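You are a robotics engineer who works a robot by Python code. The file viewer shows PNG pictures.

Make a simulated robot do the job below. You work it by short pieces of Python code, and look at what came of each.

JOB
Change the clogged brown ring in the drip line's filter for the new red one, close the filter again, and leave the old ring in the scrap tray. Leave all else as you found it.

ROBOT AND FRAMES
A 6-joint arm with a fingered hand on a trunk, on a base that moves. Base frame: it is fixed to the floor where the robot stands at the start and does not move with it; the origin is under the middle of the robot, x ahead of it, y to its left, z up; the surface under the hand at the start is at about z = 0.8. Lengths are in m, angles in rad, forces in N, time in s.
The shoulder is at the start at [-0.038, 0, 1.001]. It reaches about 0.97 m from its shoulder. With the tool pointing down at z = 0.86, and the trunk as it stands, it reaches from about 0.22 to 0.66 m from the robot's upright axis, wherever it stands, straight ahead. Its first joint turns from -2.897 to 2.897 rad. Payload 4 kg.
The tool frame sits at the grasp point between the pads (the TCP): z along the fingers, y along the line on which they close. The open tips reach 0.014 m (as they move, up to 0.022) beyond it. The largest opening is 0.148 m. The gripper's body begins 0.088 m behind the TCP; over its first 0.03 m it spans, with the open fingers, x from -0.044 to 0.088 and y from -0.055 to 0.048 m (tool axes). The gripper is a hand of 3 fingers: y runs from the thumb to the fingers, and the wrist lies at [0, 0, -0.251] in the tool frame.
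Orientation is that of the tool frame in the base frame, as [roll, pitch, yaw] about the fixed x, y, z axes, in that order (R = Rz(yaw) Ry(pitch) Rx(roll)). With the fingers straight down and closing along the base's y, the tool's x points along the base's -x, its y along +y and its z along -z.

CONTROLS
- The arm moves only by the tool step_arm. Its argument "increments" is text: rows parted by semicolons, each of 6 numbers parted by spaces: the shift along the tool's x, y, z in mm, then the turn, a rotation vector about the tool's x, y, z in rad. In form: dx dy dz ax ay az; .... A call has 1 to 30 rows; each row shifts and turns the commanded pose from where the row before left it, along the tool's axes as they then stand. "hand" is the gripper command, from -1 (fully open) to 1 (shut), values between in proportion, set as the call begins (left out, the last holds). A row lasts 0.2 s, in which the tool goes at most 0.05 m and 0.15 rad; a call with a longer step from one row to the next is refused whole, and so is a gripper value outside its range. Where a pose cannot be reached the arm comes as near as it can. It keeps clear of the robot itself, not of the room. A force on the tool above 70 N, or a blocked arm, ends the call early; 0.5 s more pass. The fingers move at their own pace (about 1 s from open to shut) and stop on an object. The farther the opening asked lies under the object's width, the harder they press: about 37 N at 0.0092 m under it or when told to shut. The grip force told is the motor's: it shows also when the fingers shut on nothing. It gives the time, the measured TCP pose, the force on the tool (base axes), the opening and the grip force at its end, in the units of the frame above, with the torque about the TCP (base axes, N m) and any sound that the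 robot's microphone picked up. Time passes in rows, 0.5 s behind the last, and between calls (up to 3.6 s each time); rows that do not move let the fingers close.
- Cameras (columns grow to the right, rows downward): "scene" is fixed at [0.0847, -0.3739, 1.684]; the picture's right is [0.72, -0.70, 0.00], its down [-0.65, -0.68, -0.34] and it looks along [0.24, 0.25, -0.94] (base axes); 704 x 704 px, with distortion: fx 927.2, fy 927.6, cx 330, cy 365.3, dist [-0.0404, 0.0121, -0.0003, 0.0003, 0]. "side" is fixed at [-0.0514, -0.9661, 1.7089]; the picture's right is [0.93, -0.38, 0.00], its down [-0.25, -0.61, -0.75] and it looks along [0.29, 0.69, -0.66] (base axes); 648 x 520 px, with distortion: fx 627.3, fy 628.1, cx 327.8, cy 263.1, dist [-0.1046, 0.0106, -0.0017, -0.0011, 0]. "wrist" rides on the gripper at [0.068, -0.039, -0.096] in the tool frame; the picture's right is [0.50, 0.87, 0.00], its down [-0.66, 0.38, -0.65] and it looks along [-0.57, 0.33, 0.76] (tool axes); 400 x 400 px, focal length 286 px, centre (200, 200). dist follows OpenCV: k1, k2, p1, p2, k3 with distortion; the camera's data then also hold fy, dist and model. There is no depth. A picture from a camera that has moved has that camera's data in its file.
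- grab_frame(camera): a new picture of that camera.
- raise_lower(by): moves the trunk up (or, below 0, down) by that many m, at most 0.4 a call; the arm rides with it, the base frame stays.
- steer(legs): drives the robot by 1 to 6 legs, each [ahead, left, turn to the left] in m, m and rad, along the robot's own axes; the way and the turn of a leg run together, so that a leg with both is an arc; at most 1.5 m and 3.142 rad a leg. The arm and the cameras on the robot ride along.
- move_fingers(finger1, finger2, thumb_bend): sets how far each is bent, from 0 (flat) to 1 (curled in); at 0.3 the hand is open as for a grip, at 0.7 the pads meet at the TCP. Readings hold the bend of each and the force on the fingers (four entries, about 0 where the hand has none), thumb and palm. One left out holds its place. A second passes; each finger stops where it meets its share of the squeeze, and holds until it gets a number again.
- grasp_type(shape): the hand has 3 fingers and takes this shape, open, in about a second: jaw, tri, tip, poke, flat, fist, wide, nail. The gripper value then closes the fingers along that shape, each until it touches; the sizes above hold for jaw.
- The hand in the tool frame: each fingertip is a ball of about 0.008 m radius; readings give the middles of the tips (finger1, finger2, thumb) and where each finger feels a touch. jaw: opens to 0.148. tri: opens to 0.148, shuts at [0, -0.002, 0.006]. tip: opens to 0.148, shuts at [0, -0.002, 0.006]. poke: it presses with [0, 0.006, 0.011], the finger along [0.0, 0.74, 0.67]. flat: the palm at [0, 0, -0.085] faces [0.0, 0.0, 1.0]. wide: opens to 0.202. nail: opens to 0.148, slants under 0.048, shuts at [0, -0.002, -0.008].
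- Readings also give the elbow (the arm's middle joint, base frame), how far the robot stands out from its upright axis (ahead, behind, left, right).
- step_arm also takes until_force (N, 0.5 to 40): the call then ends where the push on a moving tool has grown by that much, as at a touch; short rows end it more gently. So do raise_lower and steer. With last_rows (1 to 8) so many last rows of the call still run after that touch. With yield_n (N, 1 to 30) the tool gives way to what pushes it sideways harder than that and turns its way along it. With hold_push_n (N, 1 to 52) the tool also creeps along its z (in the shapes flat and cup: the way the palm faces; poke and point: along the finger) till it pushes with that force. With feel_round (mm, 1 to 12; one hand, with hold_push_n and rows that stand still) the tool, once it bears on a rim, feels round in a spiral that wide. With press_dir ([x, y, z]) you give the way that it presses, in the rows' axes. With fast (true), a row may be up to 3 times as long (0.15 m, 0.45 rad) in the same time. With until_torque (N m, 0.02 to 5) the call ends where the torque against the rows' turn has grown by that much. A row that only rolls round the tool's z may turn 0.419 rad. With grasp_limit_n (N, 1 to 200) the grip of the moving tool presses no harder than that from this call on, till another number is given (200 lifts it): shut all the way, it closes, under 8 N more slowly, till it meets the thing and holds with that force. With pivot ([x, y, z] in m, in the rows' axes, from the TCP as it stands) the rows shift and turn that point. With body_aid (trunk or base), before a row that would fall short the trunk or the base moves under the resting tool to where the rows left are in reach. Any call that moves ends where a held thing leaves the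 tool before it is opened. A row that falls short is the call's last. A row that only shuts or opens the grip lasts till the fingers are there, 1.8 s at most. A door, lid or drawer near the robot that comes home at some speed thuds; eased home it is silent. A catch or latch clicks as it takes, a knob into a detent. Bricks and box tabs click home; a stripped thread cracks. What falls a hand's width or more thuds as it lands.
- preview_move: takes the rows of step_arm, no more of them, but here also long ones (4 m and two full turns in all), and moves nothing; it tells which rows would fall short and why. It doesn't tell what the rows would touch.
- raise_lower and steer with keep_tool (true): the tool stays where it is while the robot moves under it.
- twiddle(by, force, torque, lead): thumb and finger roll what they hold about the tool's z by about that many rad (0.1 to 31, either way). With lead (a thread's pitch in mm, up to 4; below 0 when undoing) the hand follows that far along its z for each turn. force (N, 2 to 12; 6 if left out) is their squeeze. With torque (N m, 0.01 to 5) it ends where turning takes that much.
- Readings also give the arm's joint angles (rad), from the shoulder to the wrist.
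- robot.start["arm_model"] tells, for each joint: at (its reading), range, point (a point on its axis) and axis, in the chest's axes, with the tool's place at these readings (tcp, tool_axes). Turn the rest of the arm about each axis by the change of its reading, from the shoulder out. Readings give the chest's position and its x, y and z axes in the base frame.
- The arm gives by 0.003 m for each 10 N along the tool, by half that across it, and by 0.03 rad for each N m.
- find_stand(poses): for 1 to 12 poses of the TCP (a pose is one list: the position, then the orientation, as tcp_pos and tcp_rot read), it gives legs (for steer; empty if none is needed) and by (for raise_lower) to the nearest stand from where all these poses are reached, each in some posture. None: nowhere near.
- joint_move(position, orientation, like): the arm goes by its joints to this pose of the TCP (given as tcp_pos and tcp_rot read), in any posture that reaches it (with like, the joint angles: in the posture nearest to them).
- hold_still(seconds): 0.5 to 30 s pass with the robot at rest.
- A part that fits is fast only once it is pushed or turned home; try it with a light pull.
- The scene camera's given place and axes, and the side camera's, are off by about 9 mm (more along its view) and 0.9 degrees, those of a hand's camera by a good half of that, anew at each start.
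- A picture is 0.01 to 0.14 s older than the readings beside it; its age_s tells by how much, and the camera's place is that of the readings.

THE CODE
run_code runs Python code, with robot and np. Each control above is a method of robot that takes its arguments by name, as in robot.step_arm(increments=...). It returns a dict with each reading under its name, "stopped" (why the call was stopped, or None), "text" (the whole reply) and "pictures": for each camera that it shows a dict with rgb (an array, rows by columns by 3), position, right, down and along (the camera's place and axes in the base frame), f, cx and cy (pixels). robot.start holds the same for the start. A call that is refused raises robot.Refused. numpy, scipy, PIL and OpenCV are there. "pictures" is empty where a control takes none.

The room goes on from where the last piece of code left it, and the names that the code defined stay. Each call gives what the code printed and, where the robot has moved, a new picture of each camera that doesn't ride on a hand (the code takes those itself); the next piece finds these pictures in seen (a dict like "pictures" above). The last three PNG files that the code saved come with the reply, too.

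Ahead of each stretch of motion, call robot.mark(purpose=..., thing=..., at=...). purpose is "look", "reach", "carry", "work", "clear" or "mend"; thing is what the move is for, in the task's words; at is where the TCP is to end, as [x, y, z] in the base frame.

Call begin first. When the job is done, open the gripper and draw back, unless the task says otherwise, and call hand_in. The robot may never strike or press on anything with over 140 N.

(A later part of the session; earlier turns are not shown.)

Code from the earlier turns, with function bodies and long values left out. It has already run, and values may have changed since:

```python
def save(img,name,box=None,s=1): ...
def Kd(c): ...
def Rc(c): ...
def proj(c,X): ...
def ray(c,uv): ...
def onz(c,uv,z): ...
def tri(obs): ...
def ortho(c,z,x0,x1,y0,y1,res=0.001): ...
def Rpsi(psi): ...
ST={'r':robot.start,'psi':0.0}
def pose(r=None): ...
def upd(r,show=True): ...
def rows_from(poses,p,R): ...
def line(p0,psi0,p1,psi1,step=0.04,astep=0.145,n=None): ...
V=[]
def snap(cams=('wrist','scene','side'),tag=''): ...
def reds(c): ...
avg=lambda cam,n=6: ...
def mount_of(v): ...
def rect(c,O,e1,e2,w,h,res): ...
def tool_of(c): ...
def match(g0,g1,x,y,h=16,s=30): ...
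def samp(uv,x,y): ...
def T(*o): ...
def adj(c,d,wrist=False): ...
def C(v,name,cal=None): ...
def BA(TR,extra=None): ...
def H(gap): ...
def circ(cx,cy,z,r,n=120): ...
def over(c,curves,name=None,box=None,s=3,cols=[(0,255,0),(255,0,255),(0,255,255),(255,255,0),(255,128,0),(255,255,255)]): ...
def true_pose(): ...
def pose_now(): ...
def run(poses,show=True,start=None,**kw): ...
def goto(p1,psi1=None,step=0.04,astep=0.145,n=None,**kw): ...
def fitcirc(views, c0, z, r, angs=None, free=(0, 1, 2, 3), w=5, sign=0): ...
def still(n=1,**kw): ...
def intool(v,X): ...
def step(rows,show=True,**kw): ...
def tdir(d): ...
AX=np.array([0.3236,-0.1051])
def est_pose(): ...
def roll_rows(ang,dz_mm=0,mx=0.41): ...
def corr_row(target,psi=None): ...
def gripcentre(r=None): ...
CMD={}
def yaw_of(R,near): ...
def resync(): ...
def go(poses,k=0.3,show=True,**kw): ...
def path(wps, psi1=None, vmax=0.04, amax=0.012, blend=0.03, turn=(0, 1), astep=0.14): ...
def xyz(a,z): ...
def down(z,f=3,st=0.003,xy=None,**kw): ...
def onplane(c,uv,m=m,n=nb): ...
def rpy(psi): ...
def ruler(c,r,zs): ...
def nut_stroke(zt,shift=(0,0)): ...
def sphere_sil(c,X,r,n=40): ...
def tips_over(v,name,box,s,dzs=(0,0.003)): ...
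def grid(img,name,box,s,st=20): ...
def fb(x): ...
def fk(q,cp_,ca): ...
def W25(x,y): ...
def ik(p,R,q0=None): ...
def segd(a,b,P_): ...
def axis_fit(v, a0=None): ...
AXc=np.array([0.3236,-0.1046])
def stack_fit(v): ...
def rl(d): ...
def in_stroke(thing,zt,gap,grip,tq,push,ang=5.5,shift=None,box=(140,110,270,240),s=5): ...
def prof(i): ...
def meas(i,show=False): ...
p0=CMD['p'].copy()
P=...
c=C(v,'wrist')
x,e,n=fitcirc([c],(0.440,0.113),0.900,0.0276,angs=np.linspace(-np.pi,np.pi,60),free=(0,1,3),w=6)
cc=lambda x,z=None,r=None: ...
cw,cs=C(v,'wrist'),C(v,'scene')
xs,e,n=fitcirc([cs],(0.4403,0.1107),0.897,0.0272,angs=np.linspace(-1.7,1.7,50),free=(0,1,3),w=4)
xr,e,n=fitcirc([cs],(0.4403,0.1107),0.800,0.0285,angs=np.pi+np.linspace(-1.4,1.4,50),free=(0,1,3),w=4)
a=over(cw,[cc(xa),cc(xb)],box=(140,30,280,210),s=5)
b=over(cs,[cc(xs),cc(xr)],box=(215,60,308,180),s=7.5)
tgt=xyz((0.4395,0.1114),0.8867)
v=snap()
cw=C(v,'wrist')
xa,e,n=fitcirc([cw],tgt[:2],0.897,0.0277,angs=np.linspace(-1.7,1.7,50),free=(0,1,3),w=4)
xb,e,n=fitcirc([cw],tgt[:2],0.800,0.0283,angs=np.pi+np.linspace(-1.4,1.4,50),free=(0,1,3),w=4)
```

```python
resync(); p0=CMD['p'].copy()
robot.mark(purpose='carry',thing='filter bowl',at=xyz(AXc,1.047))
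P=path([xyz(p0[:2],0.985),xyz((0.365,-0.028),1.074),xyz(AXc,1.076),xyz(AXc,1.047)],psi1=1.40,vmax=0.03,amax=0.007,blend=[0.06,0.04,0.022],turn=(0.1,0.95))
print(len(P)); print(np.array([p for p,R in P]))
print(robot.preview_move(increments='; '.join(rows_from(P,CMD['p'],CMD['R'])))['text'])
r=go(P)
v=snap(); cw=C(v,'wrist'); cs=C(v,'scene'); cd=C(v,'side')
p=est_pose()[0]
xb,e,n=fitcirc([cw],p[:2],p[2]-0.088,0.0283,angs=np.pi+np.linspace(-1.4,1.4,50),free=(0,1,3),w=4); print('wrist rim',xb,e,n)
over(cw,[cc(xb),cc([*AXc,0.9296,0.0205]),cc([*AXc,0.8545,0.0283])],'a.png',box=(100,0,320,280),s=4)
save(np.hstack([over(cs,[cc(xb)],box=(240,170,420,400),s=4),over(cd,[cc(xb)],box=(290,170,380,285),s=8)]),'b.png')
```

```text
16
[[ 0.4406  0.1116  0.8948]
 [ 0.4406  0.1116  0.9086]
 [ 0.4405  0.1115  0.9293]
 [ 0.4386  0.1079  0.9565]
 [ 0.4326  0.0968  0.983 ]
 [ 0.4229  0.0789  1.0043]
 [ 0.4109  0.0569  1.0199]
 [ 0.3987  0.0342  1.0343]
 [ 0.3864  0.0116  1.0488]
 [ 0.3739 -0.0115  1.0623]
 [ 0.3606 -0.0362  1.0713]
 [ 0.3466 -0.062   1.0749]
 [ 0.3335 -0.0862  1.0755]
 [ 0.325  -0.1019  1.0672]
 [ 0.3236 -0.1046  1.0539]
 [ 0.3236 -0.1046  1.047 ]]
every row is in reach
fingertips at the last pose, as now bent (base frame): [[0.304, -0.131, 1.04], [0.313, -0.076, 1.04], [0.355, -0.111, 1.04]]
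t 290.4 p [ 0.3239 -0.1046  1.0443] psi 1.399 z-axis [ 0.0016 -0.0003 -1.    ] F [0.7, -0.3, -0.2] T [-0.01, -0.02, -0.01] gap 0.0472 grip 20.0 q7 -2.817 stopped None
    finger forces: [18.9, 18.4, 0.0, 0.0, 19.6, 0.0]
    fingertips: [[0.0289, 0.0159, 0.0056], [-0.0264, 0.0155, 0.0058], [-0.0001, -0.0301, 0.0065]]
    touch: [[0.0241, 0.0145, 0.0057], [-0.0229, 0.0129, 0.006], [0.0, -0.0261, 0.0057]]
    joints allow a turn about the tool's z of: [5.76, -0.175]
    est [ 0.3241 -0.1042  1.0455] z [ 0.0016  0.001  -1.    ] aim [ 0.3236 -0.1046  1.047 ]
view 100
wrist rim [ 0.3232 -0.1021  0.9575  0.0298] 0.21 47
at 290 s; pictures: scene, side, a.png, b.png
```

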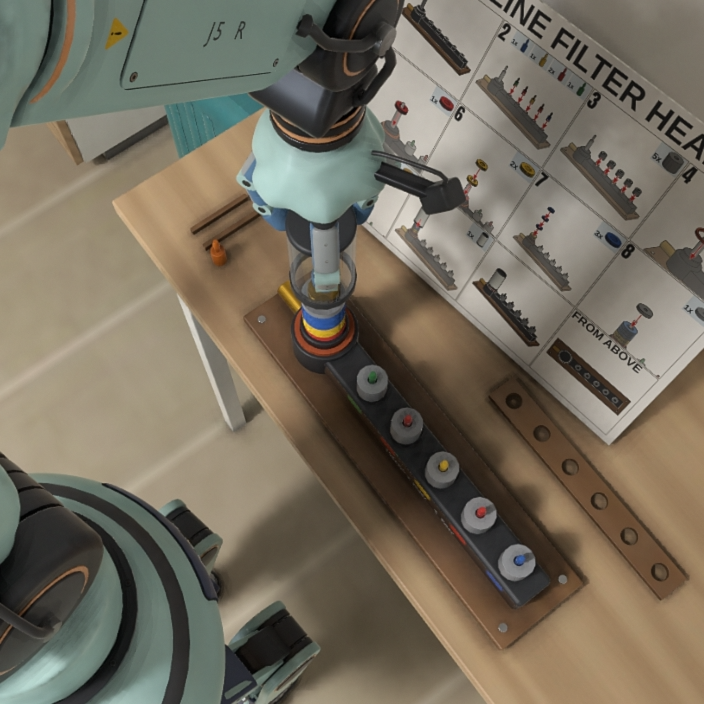

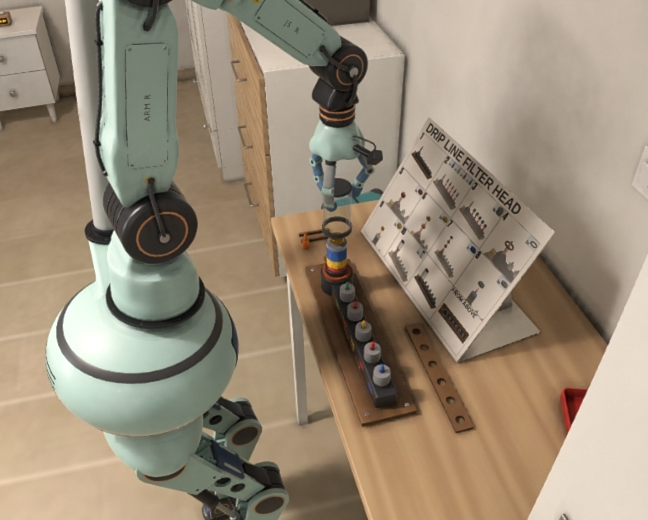

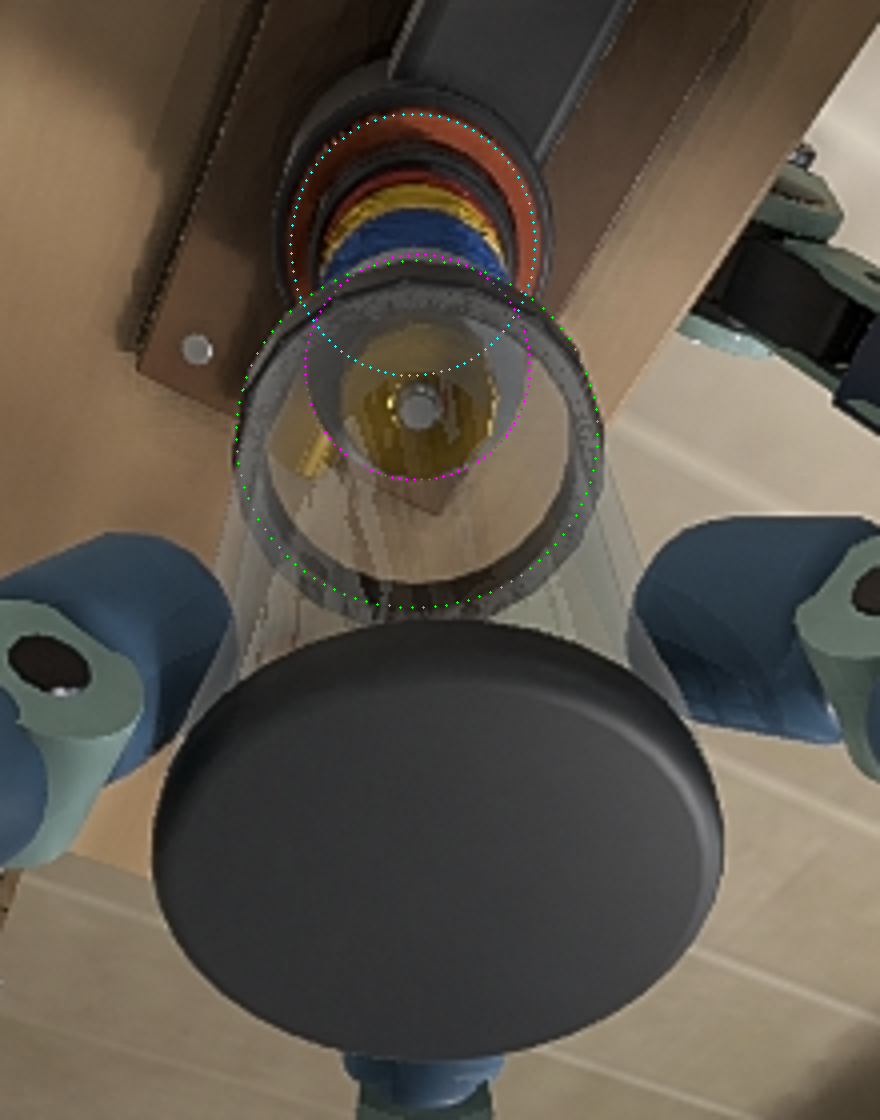

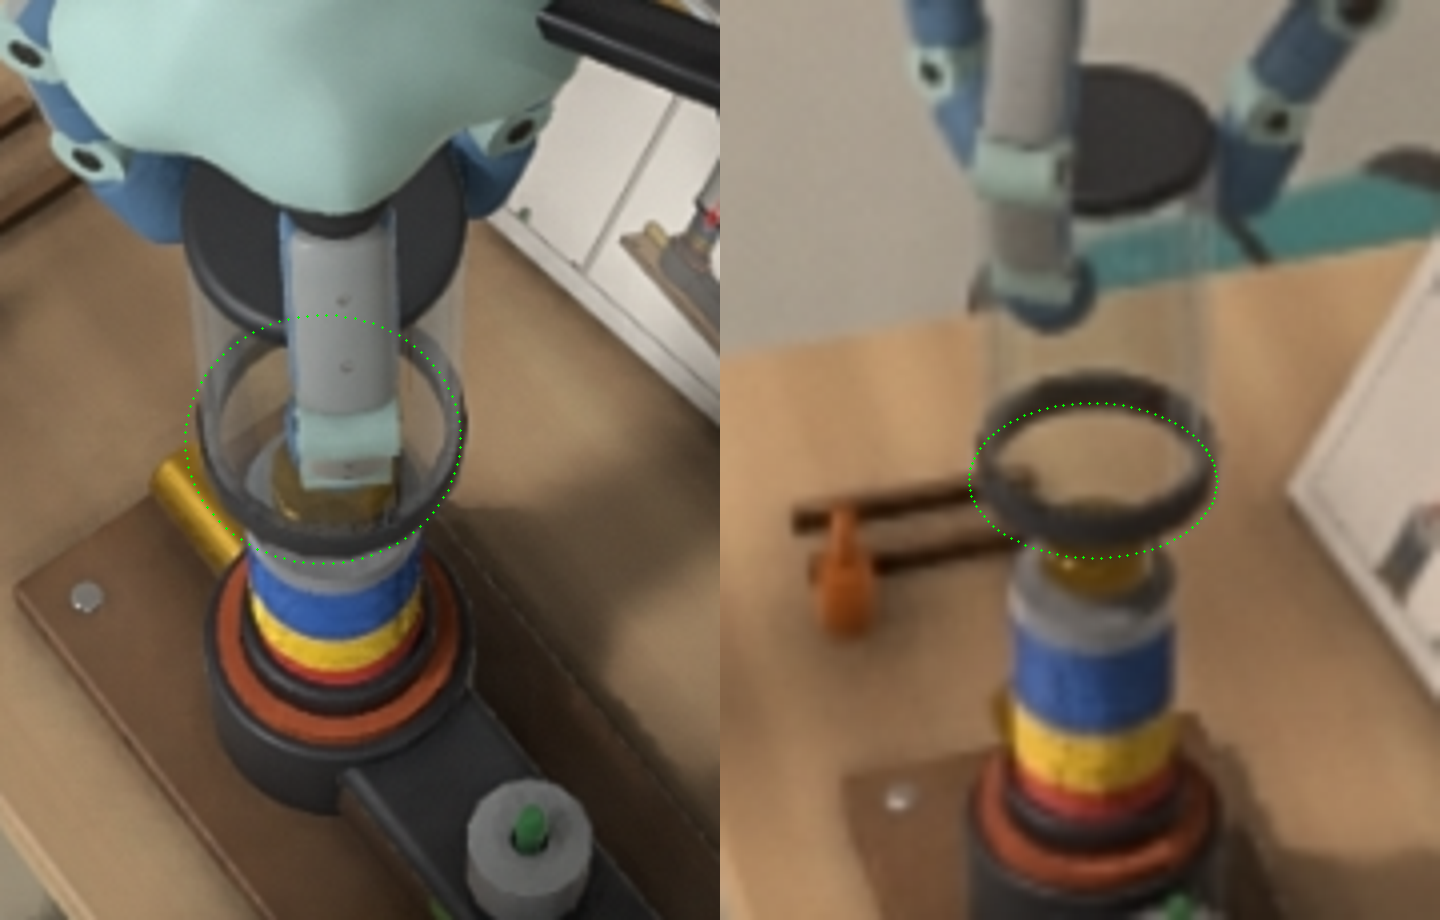

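```python
robot.mark(purpose='carry',thing='filter bowl',at=xyz(AXc,0.954))
print(CMD['p'],est_pose()[0])
xy=CMD['p'][:2]+np.array([-0.0001,-0.0005])
r=down(0.949,f=3,st=0.005,xy=xy)
v=snap(); cw=C(v,'wrist'); cs=C(v,'scene'); cd=C(v,'side')
save(np.hstack([over(cw,[],box=(120,20,300,280),s=3.5),over(V[19]['wrist'],[],box=(120,20,300,280),s=3.5)]),'a.png')
save(np.hstack([over(cs,[],box=(260,240,390,390),s=6),over(cd,[],box=(300,210,375,300),s=10)]),'b.png')
```

```text
[ 0.3237 -0.1045  1.0466] [ 0.3241 -0.1042  1.0455]
t 295.1 p [ 0.3247 -0.1053  0.9513] psi 1.397 z-axis [-0.0006  0.0001 -1.    ] F [-1.0, 0.8, -0.6] T [0.02, 0.04, 0.01] gap 0.0476 grip 19.9 q7 -2.81 stopped stopped in row 20: the force on the tool changed by as much as was asked; the commanded pose now lies on the row's line, as far along as the tool got
    finger forces: [20.3, 19.3, 0.1, 0.1, 20.1, 0.1]
    fingertips: [[0.0264, 0.0171, 0.0058], [-0.0264, 0.0155, 0.0058], [-0.0001, -0.0301, 0.0065]]
    touch: [[0.0229, 0.0145, 0.0062], [-0.0228, 0.0125, 0.0065], [0.0003, -0.0267, 0.0063]]
    joints allow a turn about the tool's z of: [5.76, -0.175]
    stopped in row 20: the force on the tool changed by as much as was asked; the commanded pose now lies on the row's line, as far along as the tool got
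    est [ 0.3238 -0.1045  0.9521] z [ 0.0004  0.0012 -1.    ] aim [ 0.3236 -0.105   0.949 ]
view 101
at 295 s; pictures: scene, side, a.png, b.png
```

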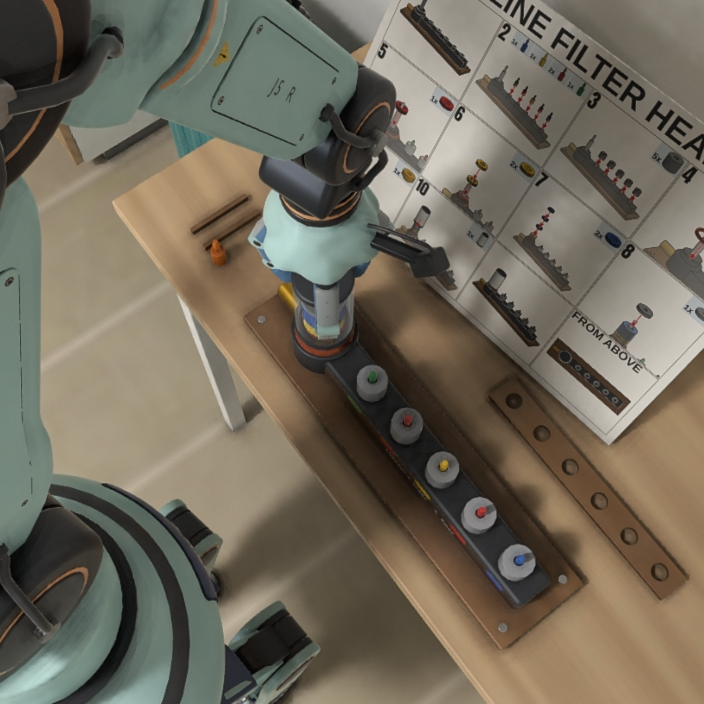

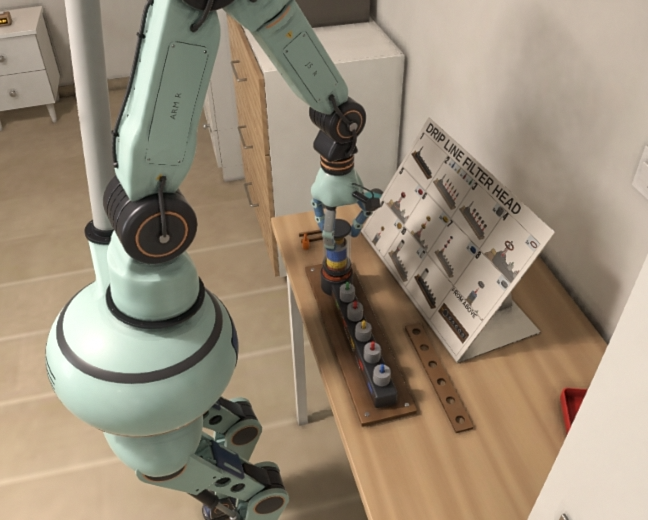

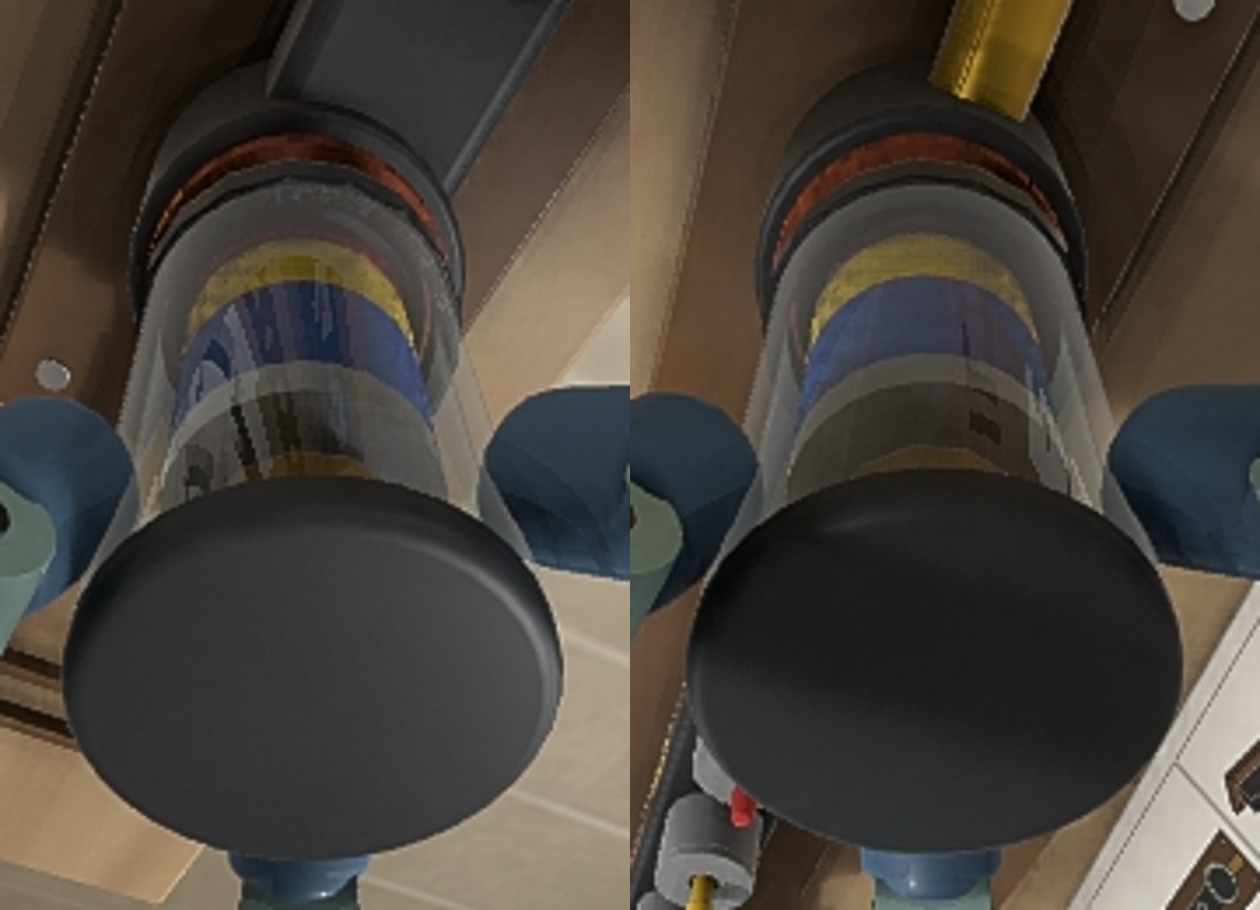

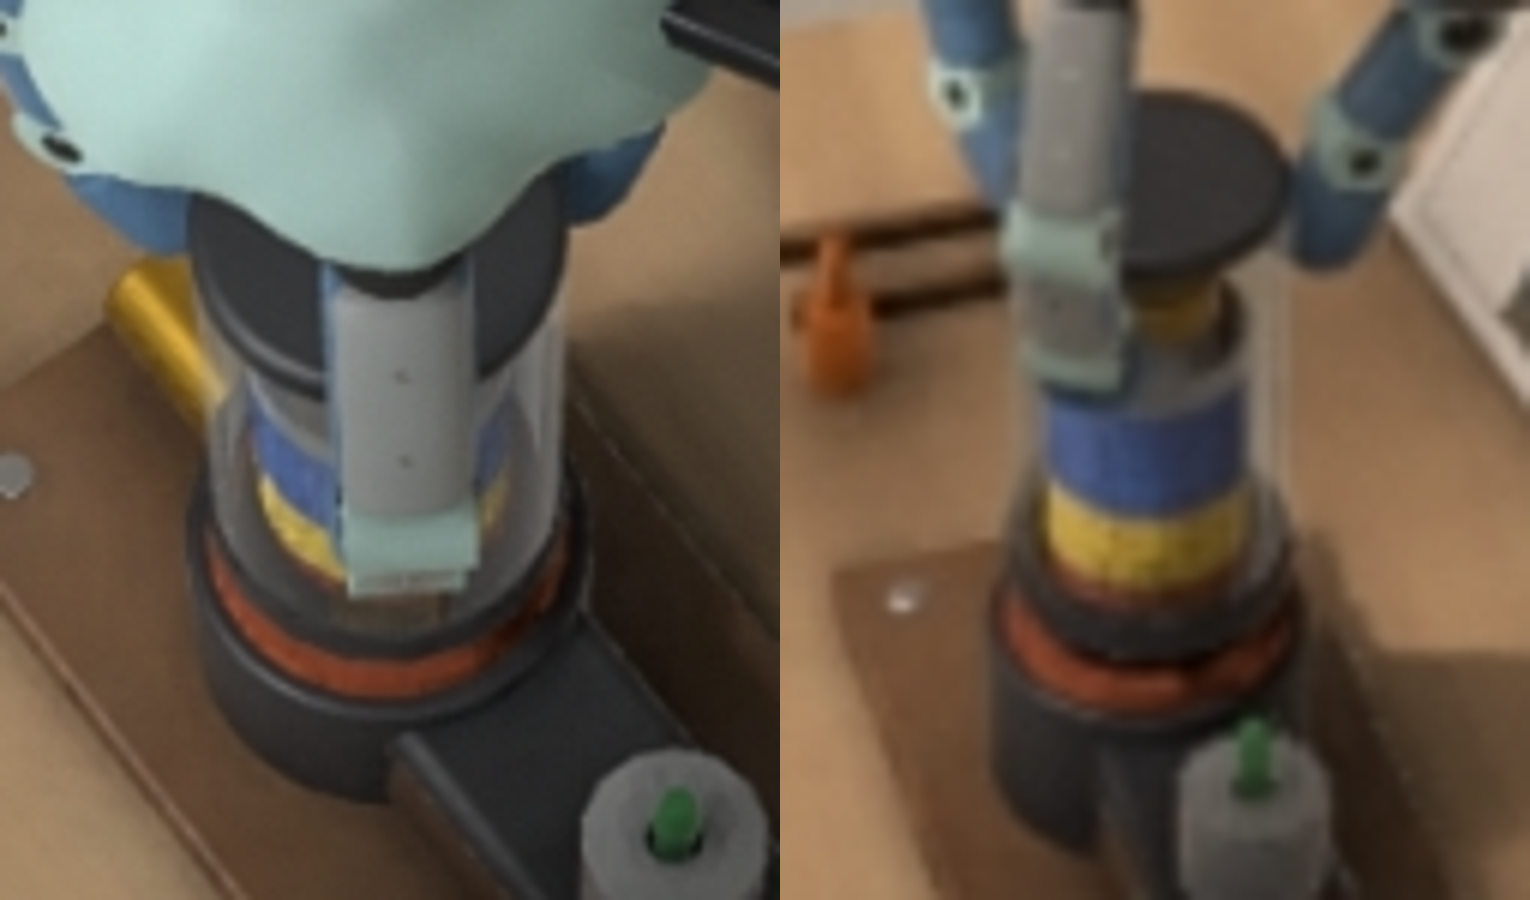

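```python
robot.mark(purpose='work',thing='filter bowl',at=xyz(AX,0.949))
z0=est_pose()[0][2]; g=gripcentre()[0]; psi0=ST['psi']; print(g)
r=step(roll_rows(-5.5,mx=0.35),pivot=[float(g[0])*0.7,float(g[1])*0.7,0],hold_push_n=4,until_torque=0.6)
BOWLIN=psi0-ST['psi']; print('turned',BOWLIN,'dz',est_pose()[0][2]-z0); print(r['text'].split('\n')[-1])
v=snap(); cw=C(v,'wrist'); cs=C(v,'scene'); cd=C(v,'side')
save(np.hstack([over(V[-2]['wrist'],[],box=(120,20,300,280),s=3.5),over(cw,[],box=(120,20,300,280),s=3.5)]),'a.png')
save(np.hstack([over(cs,[],box=(260,240,390,390),s=6),over(cd,[],box=(300,210,375,300),s=10)]),'b.png')
```

```text
[0.0005 0.0006]
t 298.8 p [ 0.3228 -0.1049  0.9489] psi -4.106 z-axis [ 0.0007  0.0053 -1.    ] F [-1.4, 3.0, 0.7] T [0.02, -0.03, 0.01] gap 0.0478 grip 20.5 q7 2.679 stopped None
    finger forces: [17.7, 19.6, 0.1, 0.0, 19.9, 0.1]
    fingertips: [[0.0273, 0.0162, 0.0059], [-0.0267, 0.0146, 0.0052], [-0.0001, -0.0301, 0.0065]]
    touch: [[0.0226, 0.013, 0.0052], [-0.0229, 0.0121, 0.0046], [0.0003, -0.0271, 0.0066]]
    joints allow a turn about the tool's z of: [0.349, -5.585]
    cam-pose [ 0.323  -0.1039  0.9495] z [ 0.001   0.0054 -1.    ]
turned 5.5021853071795865 dz -0.0029115163111881337
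chest axes: [[0.9916, 0.0016, -0.1294], [-0.0017, 1.0, -0.0002], [0.1294, 0.0005, 0.9916]]
view 102
at 299 s; pictures: scene, side, a.png, b.png
```

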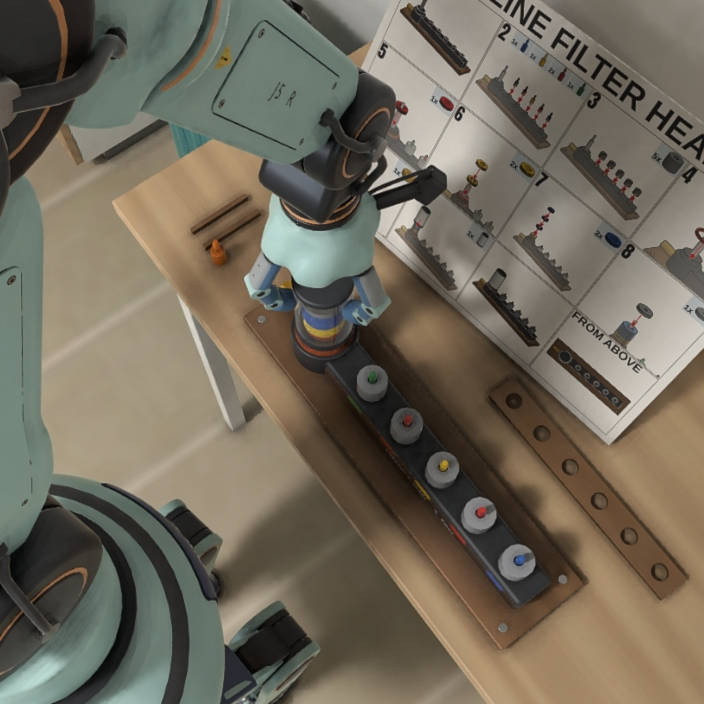

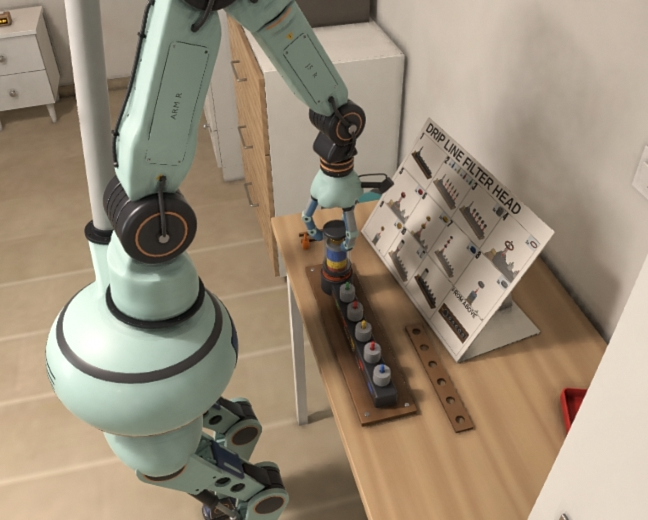

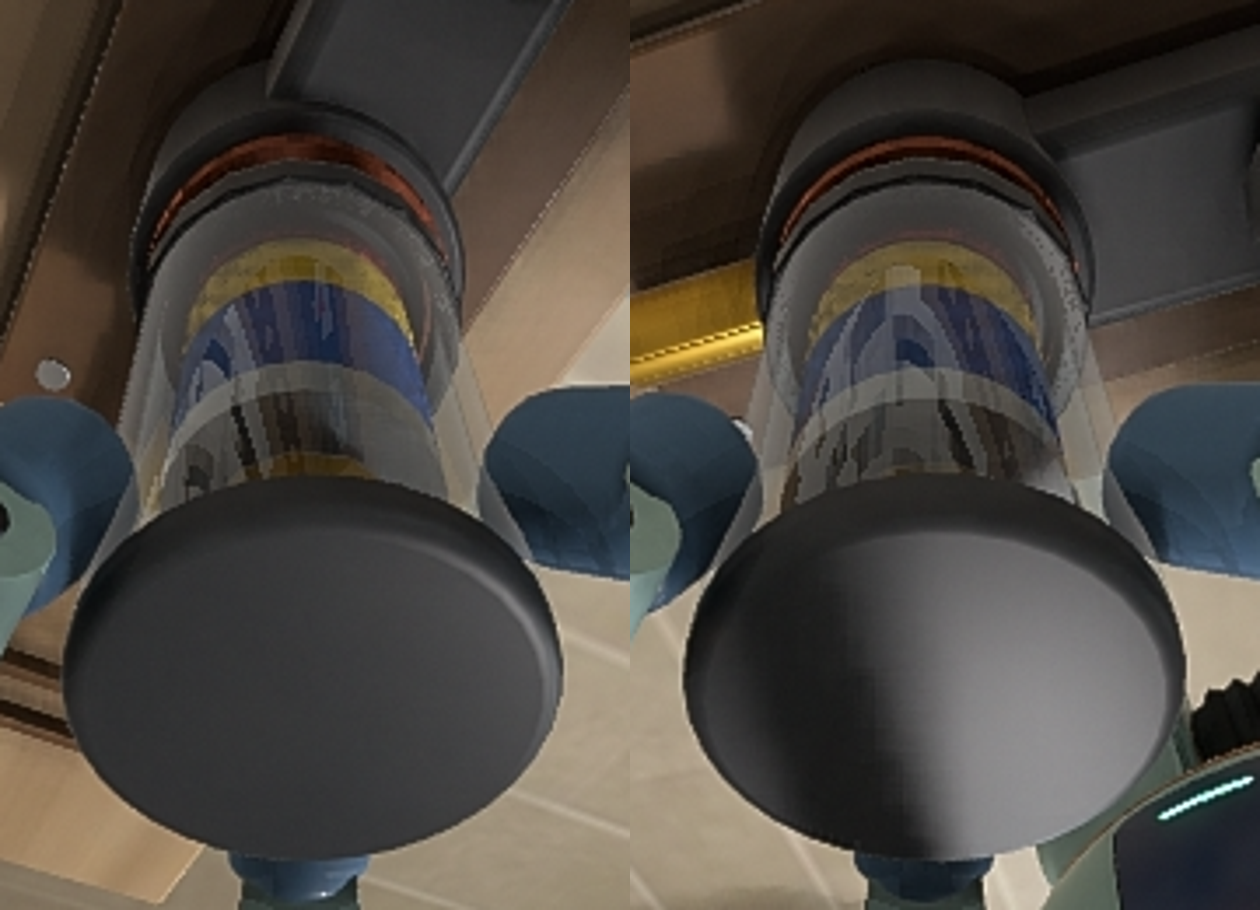

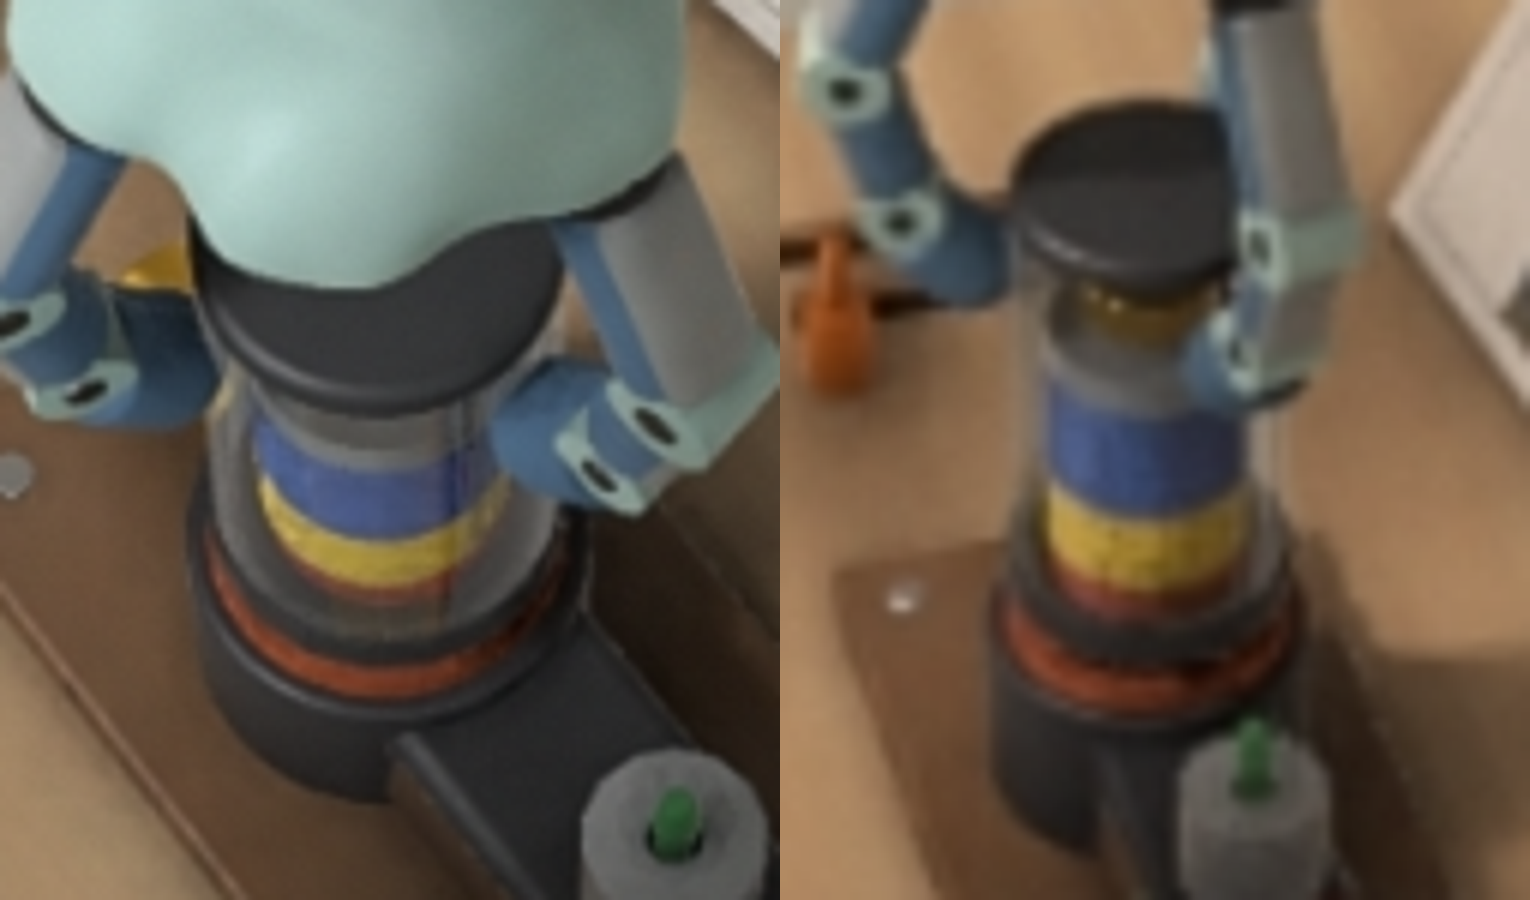

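```python
BOWLIN+=in_stroke('filter bowl',0.9480,0.072,20,0.6,4,box=(120,20,300,280),s=3.5)
print(BOWLIN)
cs=robot.grab_frame(camera='scene')['pictures']['scene']; cd=robot.grab_frame(camera='side')['pictures']['side']
save(np.hstack([over(cs,[],box=(260,240,390,390),s=6),over(cd,[],box=(300,210,375,300),s=10)]),'b.png')
```

```text
after wind [ 0.324  -0.1055  0.9465] from [ 0.3229 -0.1044  0.9492] psi 1.4075926535897931
[-0.0003  0.0013] 19.8 [[0.0241, 0.0145, 0.0056], [-0.0237, 0.0131, 0.0052], [0.0008, -0.026, 0.0046]]
view 103
t 308.3 p [ 0.324  -0.1055  0.9426] psi -4.097 z-axis [-0.003   0.0015 -1.    ] F [-1.1, 2.1, 4.0] T [0.01, 0.04, 0.03] gap 0.0501 grip 19.5 q7 2.686 stopped None
    finger forces: [18.6, 19.7, 0.0, 0.0, 17.8, 0.1]
    fingertips: [[0.0278, 0.0156, 0.0047], [-0.0292, 0.0167, 0.0049], [-0.0002, -0.0314, 0.0051]]
    touch: [[0.0234, 0.0149, 0.0052], [-0.024, 0.0143, 0.0061], [0.0007, -0.0259, 0.0049]]
    joints allow a turn about the tool's z of: [0.349, -5.585]
    cam-pose [ 0.3235 -0.1037  0.9424] z [-0.0027 -0.0004 -1.    ]
view 104
turned 5.504185307179586 dz -0.0039635791246481755
11.006370614359174
at 308 s; pictures: scene, side, a.png, b.png
```

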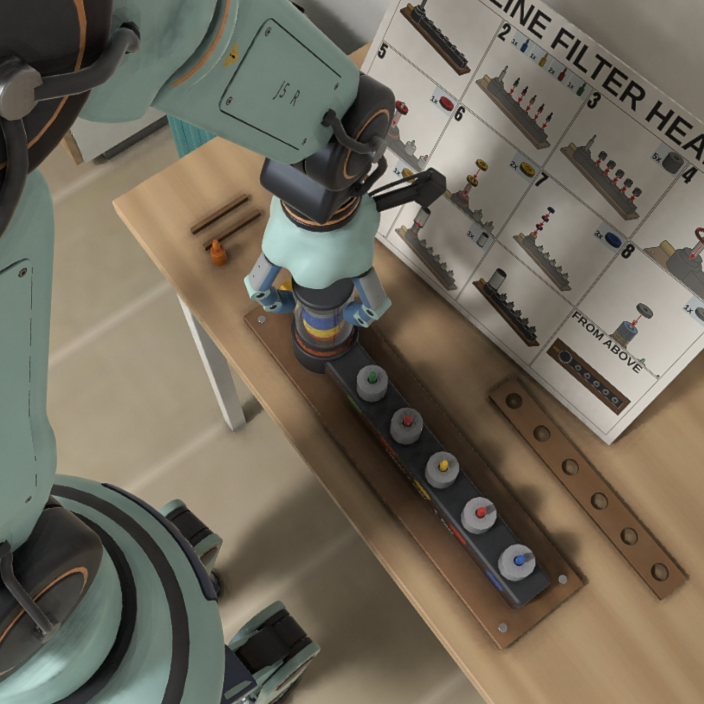

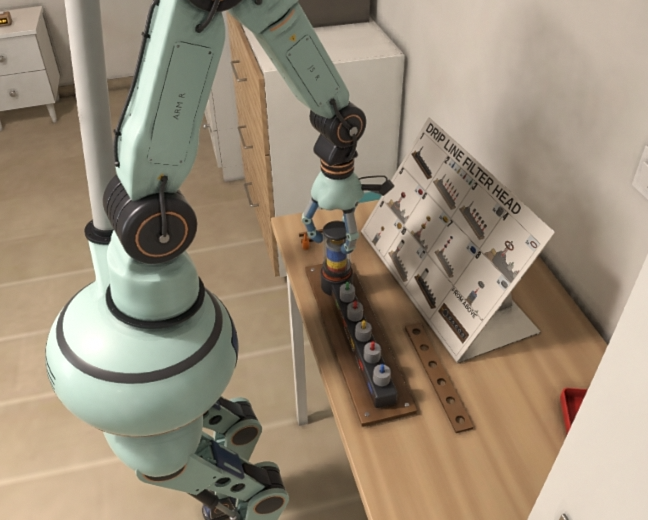

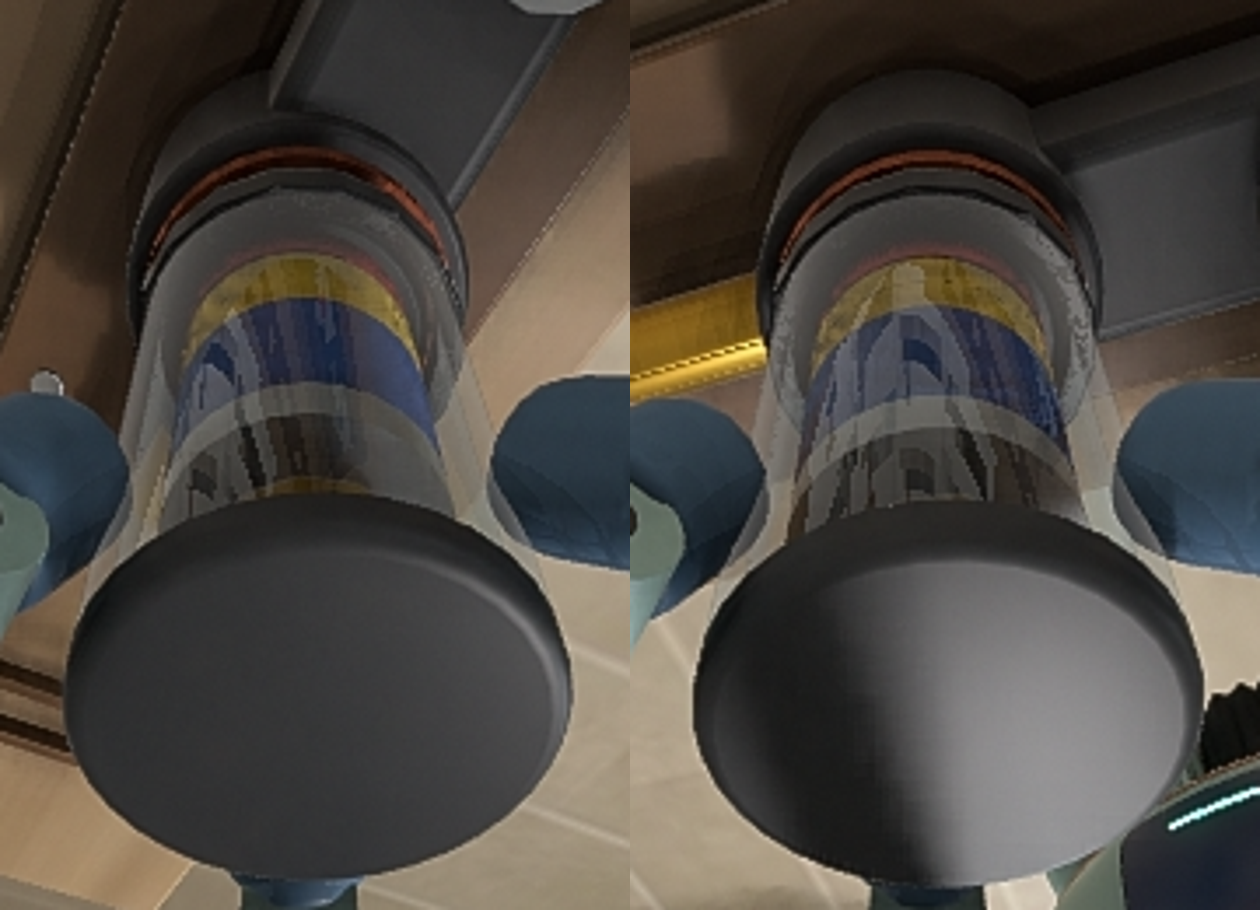

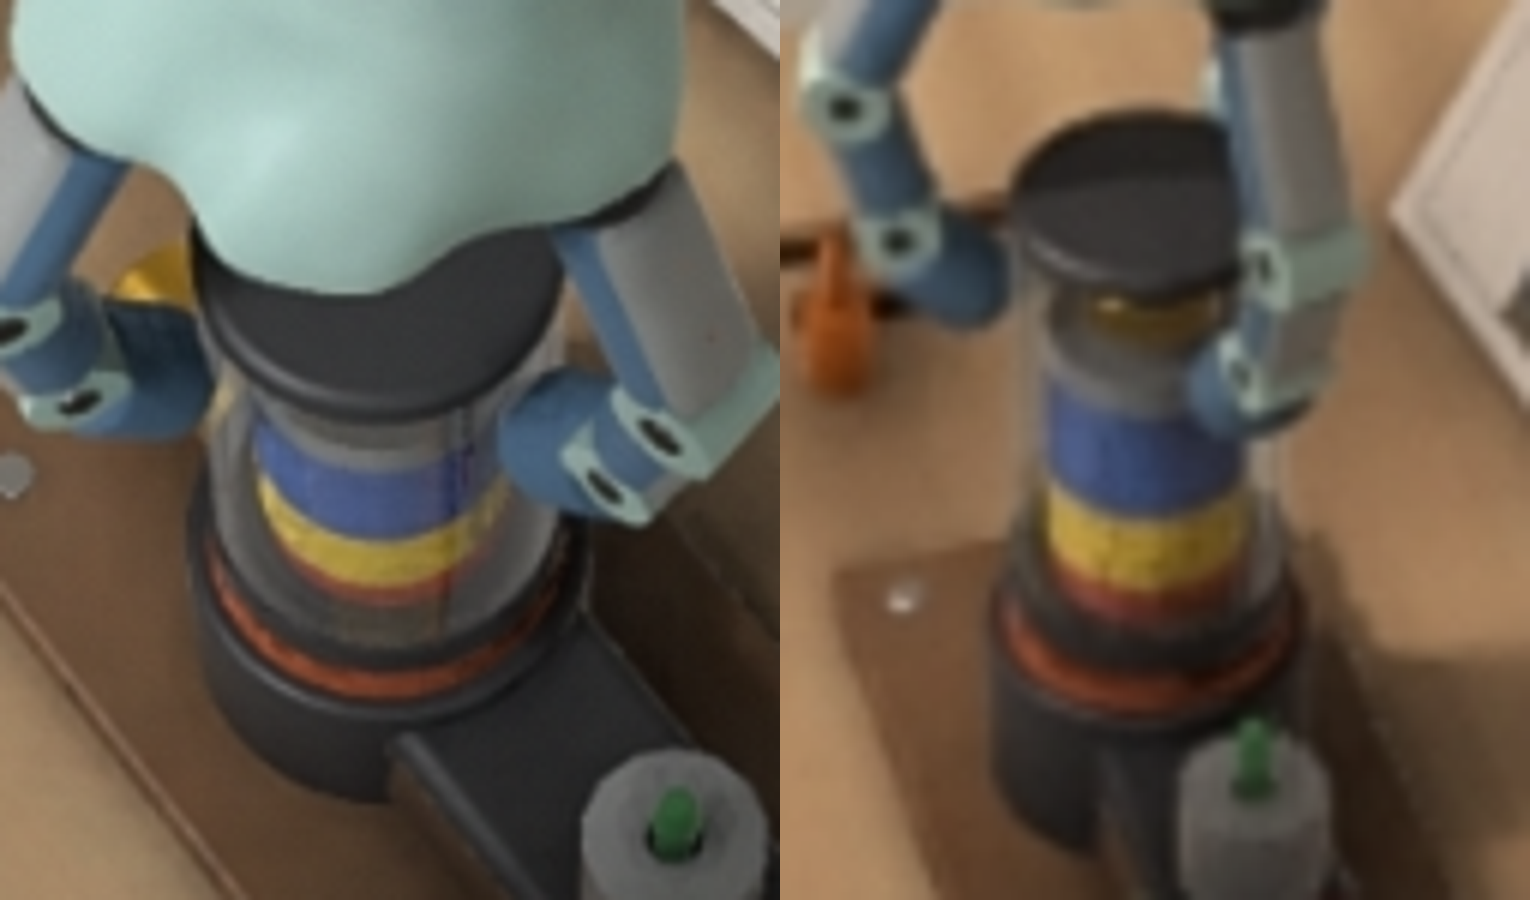

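```python
BOWLIN+=in_stroke('filter bowl',0.9455,0.072,22,0.6,3,box=(120,20,300,280),s=3.5)
print(BOWLIN)
cs=robot.grab_frame(camera='scene')['pictures']['scene']; cd=robot.grab_frame(camera='side')['pictures']['side']
save(np.hstack([over(cs,[],box=(260,240,390,390),s=5),over(V[1]['scene'],[],box=(260,240,390,390),s=5)]),'b.png')
save(np.hstack([over(cd,[],box=(300,210,375,300),s=9),over(V[1]['side'],[],box=(300,210,375,300),s=9)]),'c.png')
```

```text
after wind [ 0.3247 -0.1048  0.9453] from [ 0.3238 -0.1046  0.9425] psi 1.4055926535897931
[0.001 0.001] 21.4 [[0.0243, 0.0131, 0.0047], [-0.0233, 0.0129, 0.0051], [0.0001, -0.0259, 0.0051]]
view 105
t 318.2 p [ 0.3244 -0.1052  0.9413] psi -4.110 z-axis [ 0.0055 -0.0035 -1.    ] F [0.6, -0.3, 3.1] T [-0.01, 0.0, 0.06] gap 0.0499 grip 21.8 q7 2.709 stopped None
    finger forces: [19.5, 19.6, 0.0, 0.0, 20.1, 0.0]
    fingertips: [[0.0283, 0.0159, 0.0056], [-0.027, 0.0147, 0.0051], [0.0006, -0.0301, 0.0056]]
    touch: [[0.0238, 0.0141, 0.0051], [-0.0232, 0.0132, 0.0051], [-0.0002, -0.0259, 0.0043]]
    joints allow a turn about the tool's z of: [0.349, -5.585]
    cam-pose [ 0.3231 -0.1044  0.9412] z [ 0.002  -0.0013 -1.    ]
view 106
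turned 5.5101853071795865 dz -0.003432780124135615
16.51655592153876
at 318 s; pictures: scene, side, a.png, b.png, c.png
```

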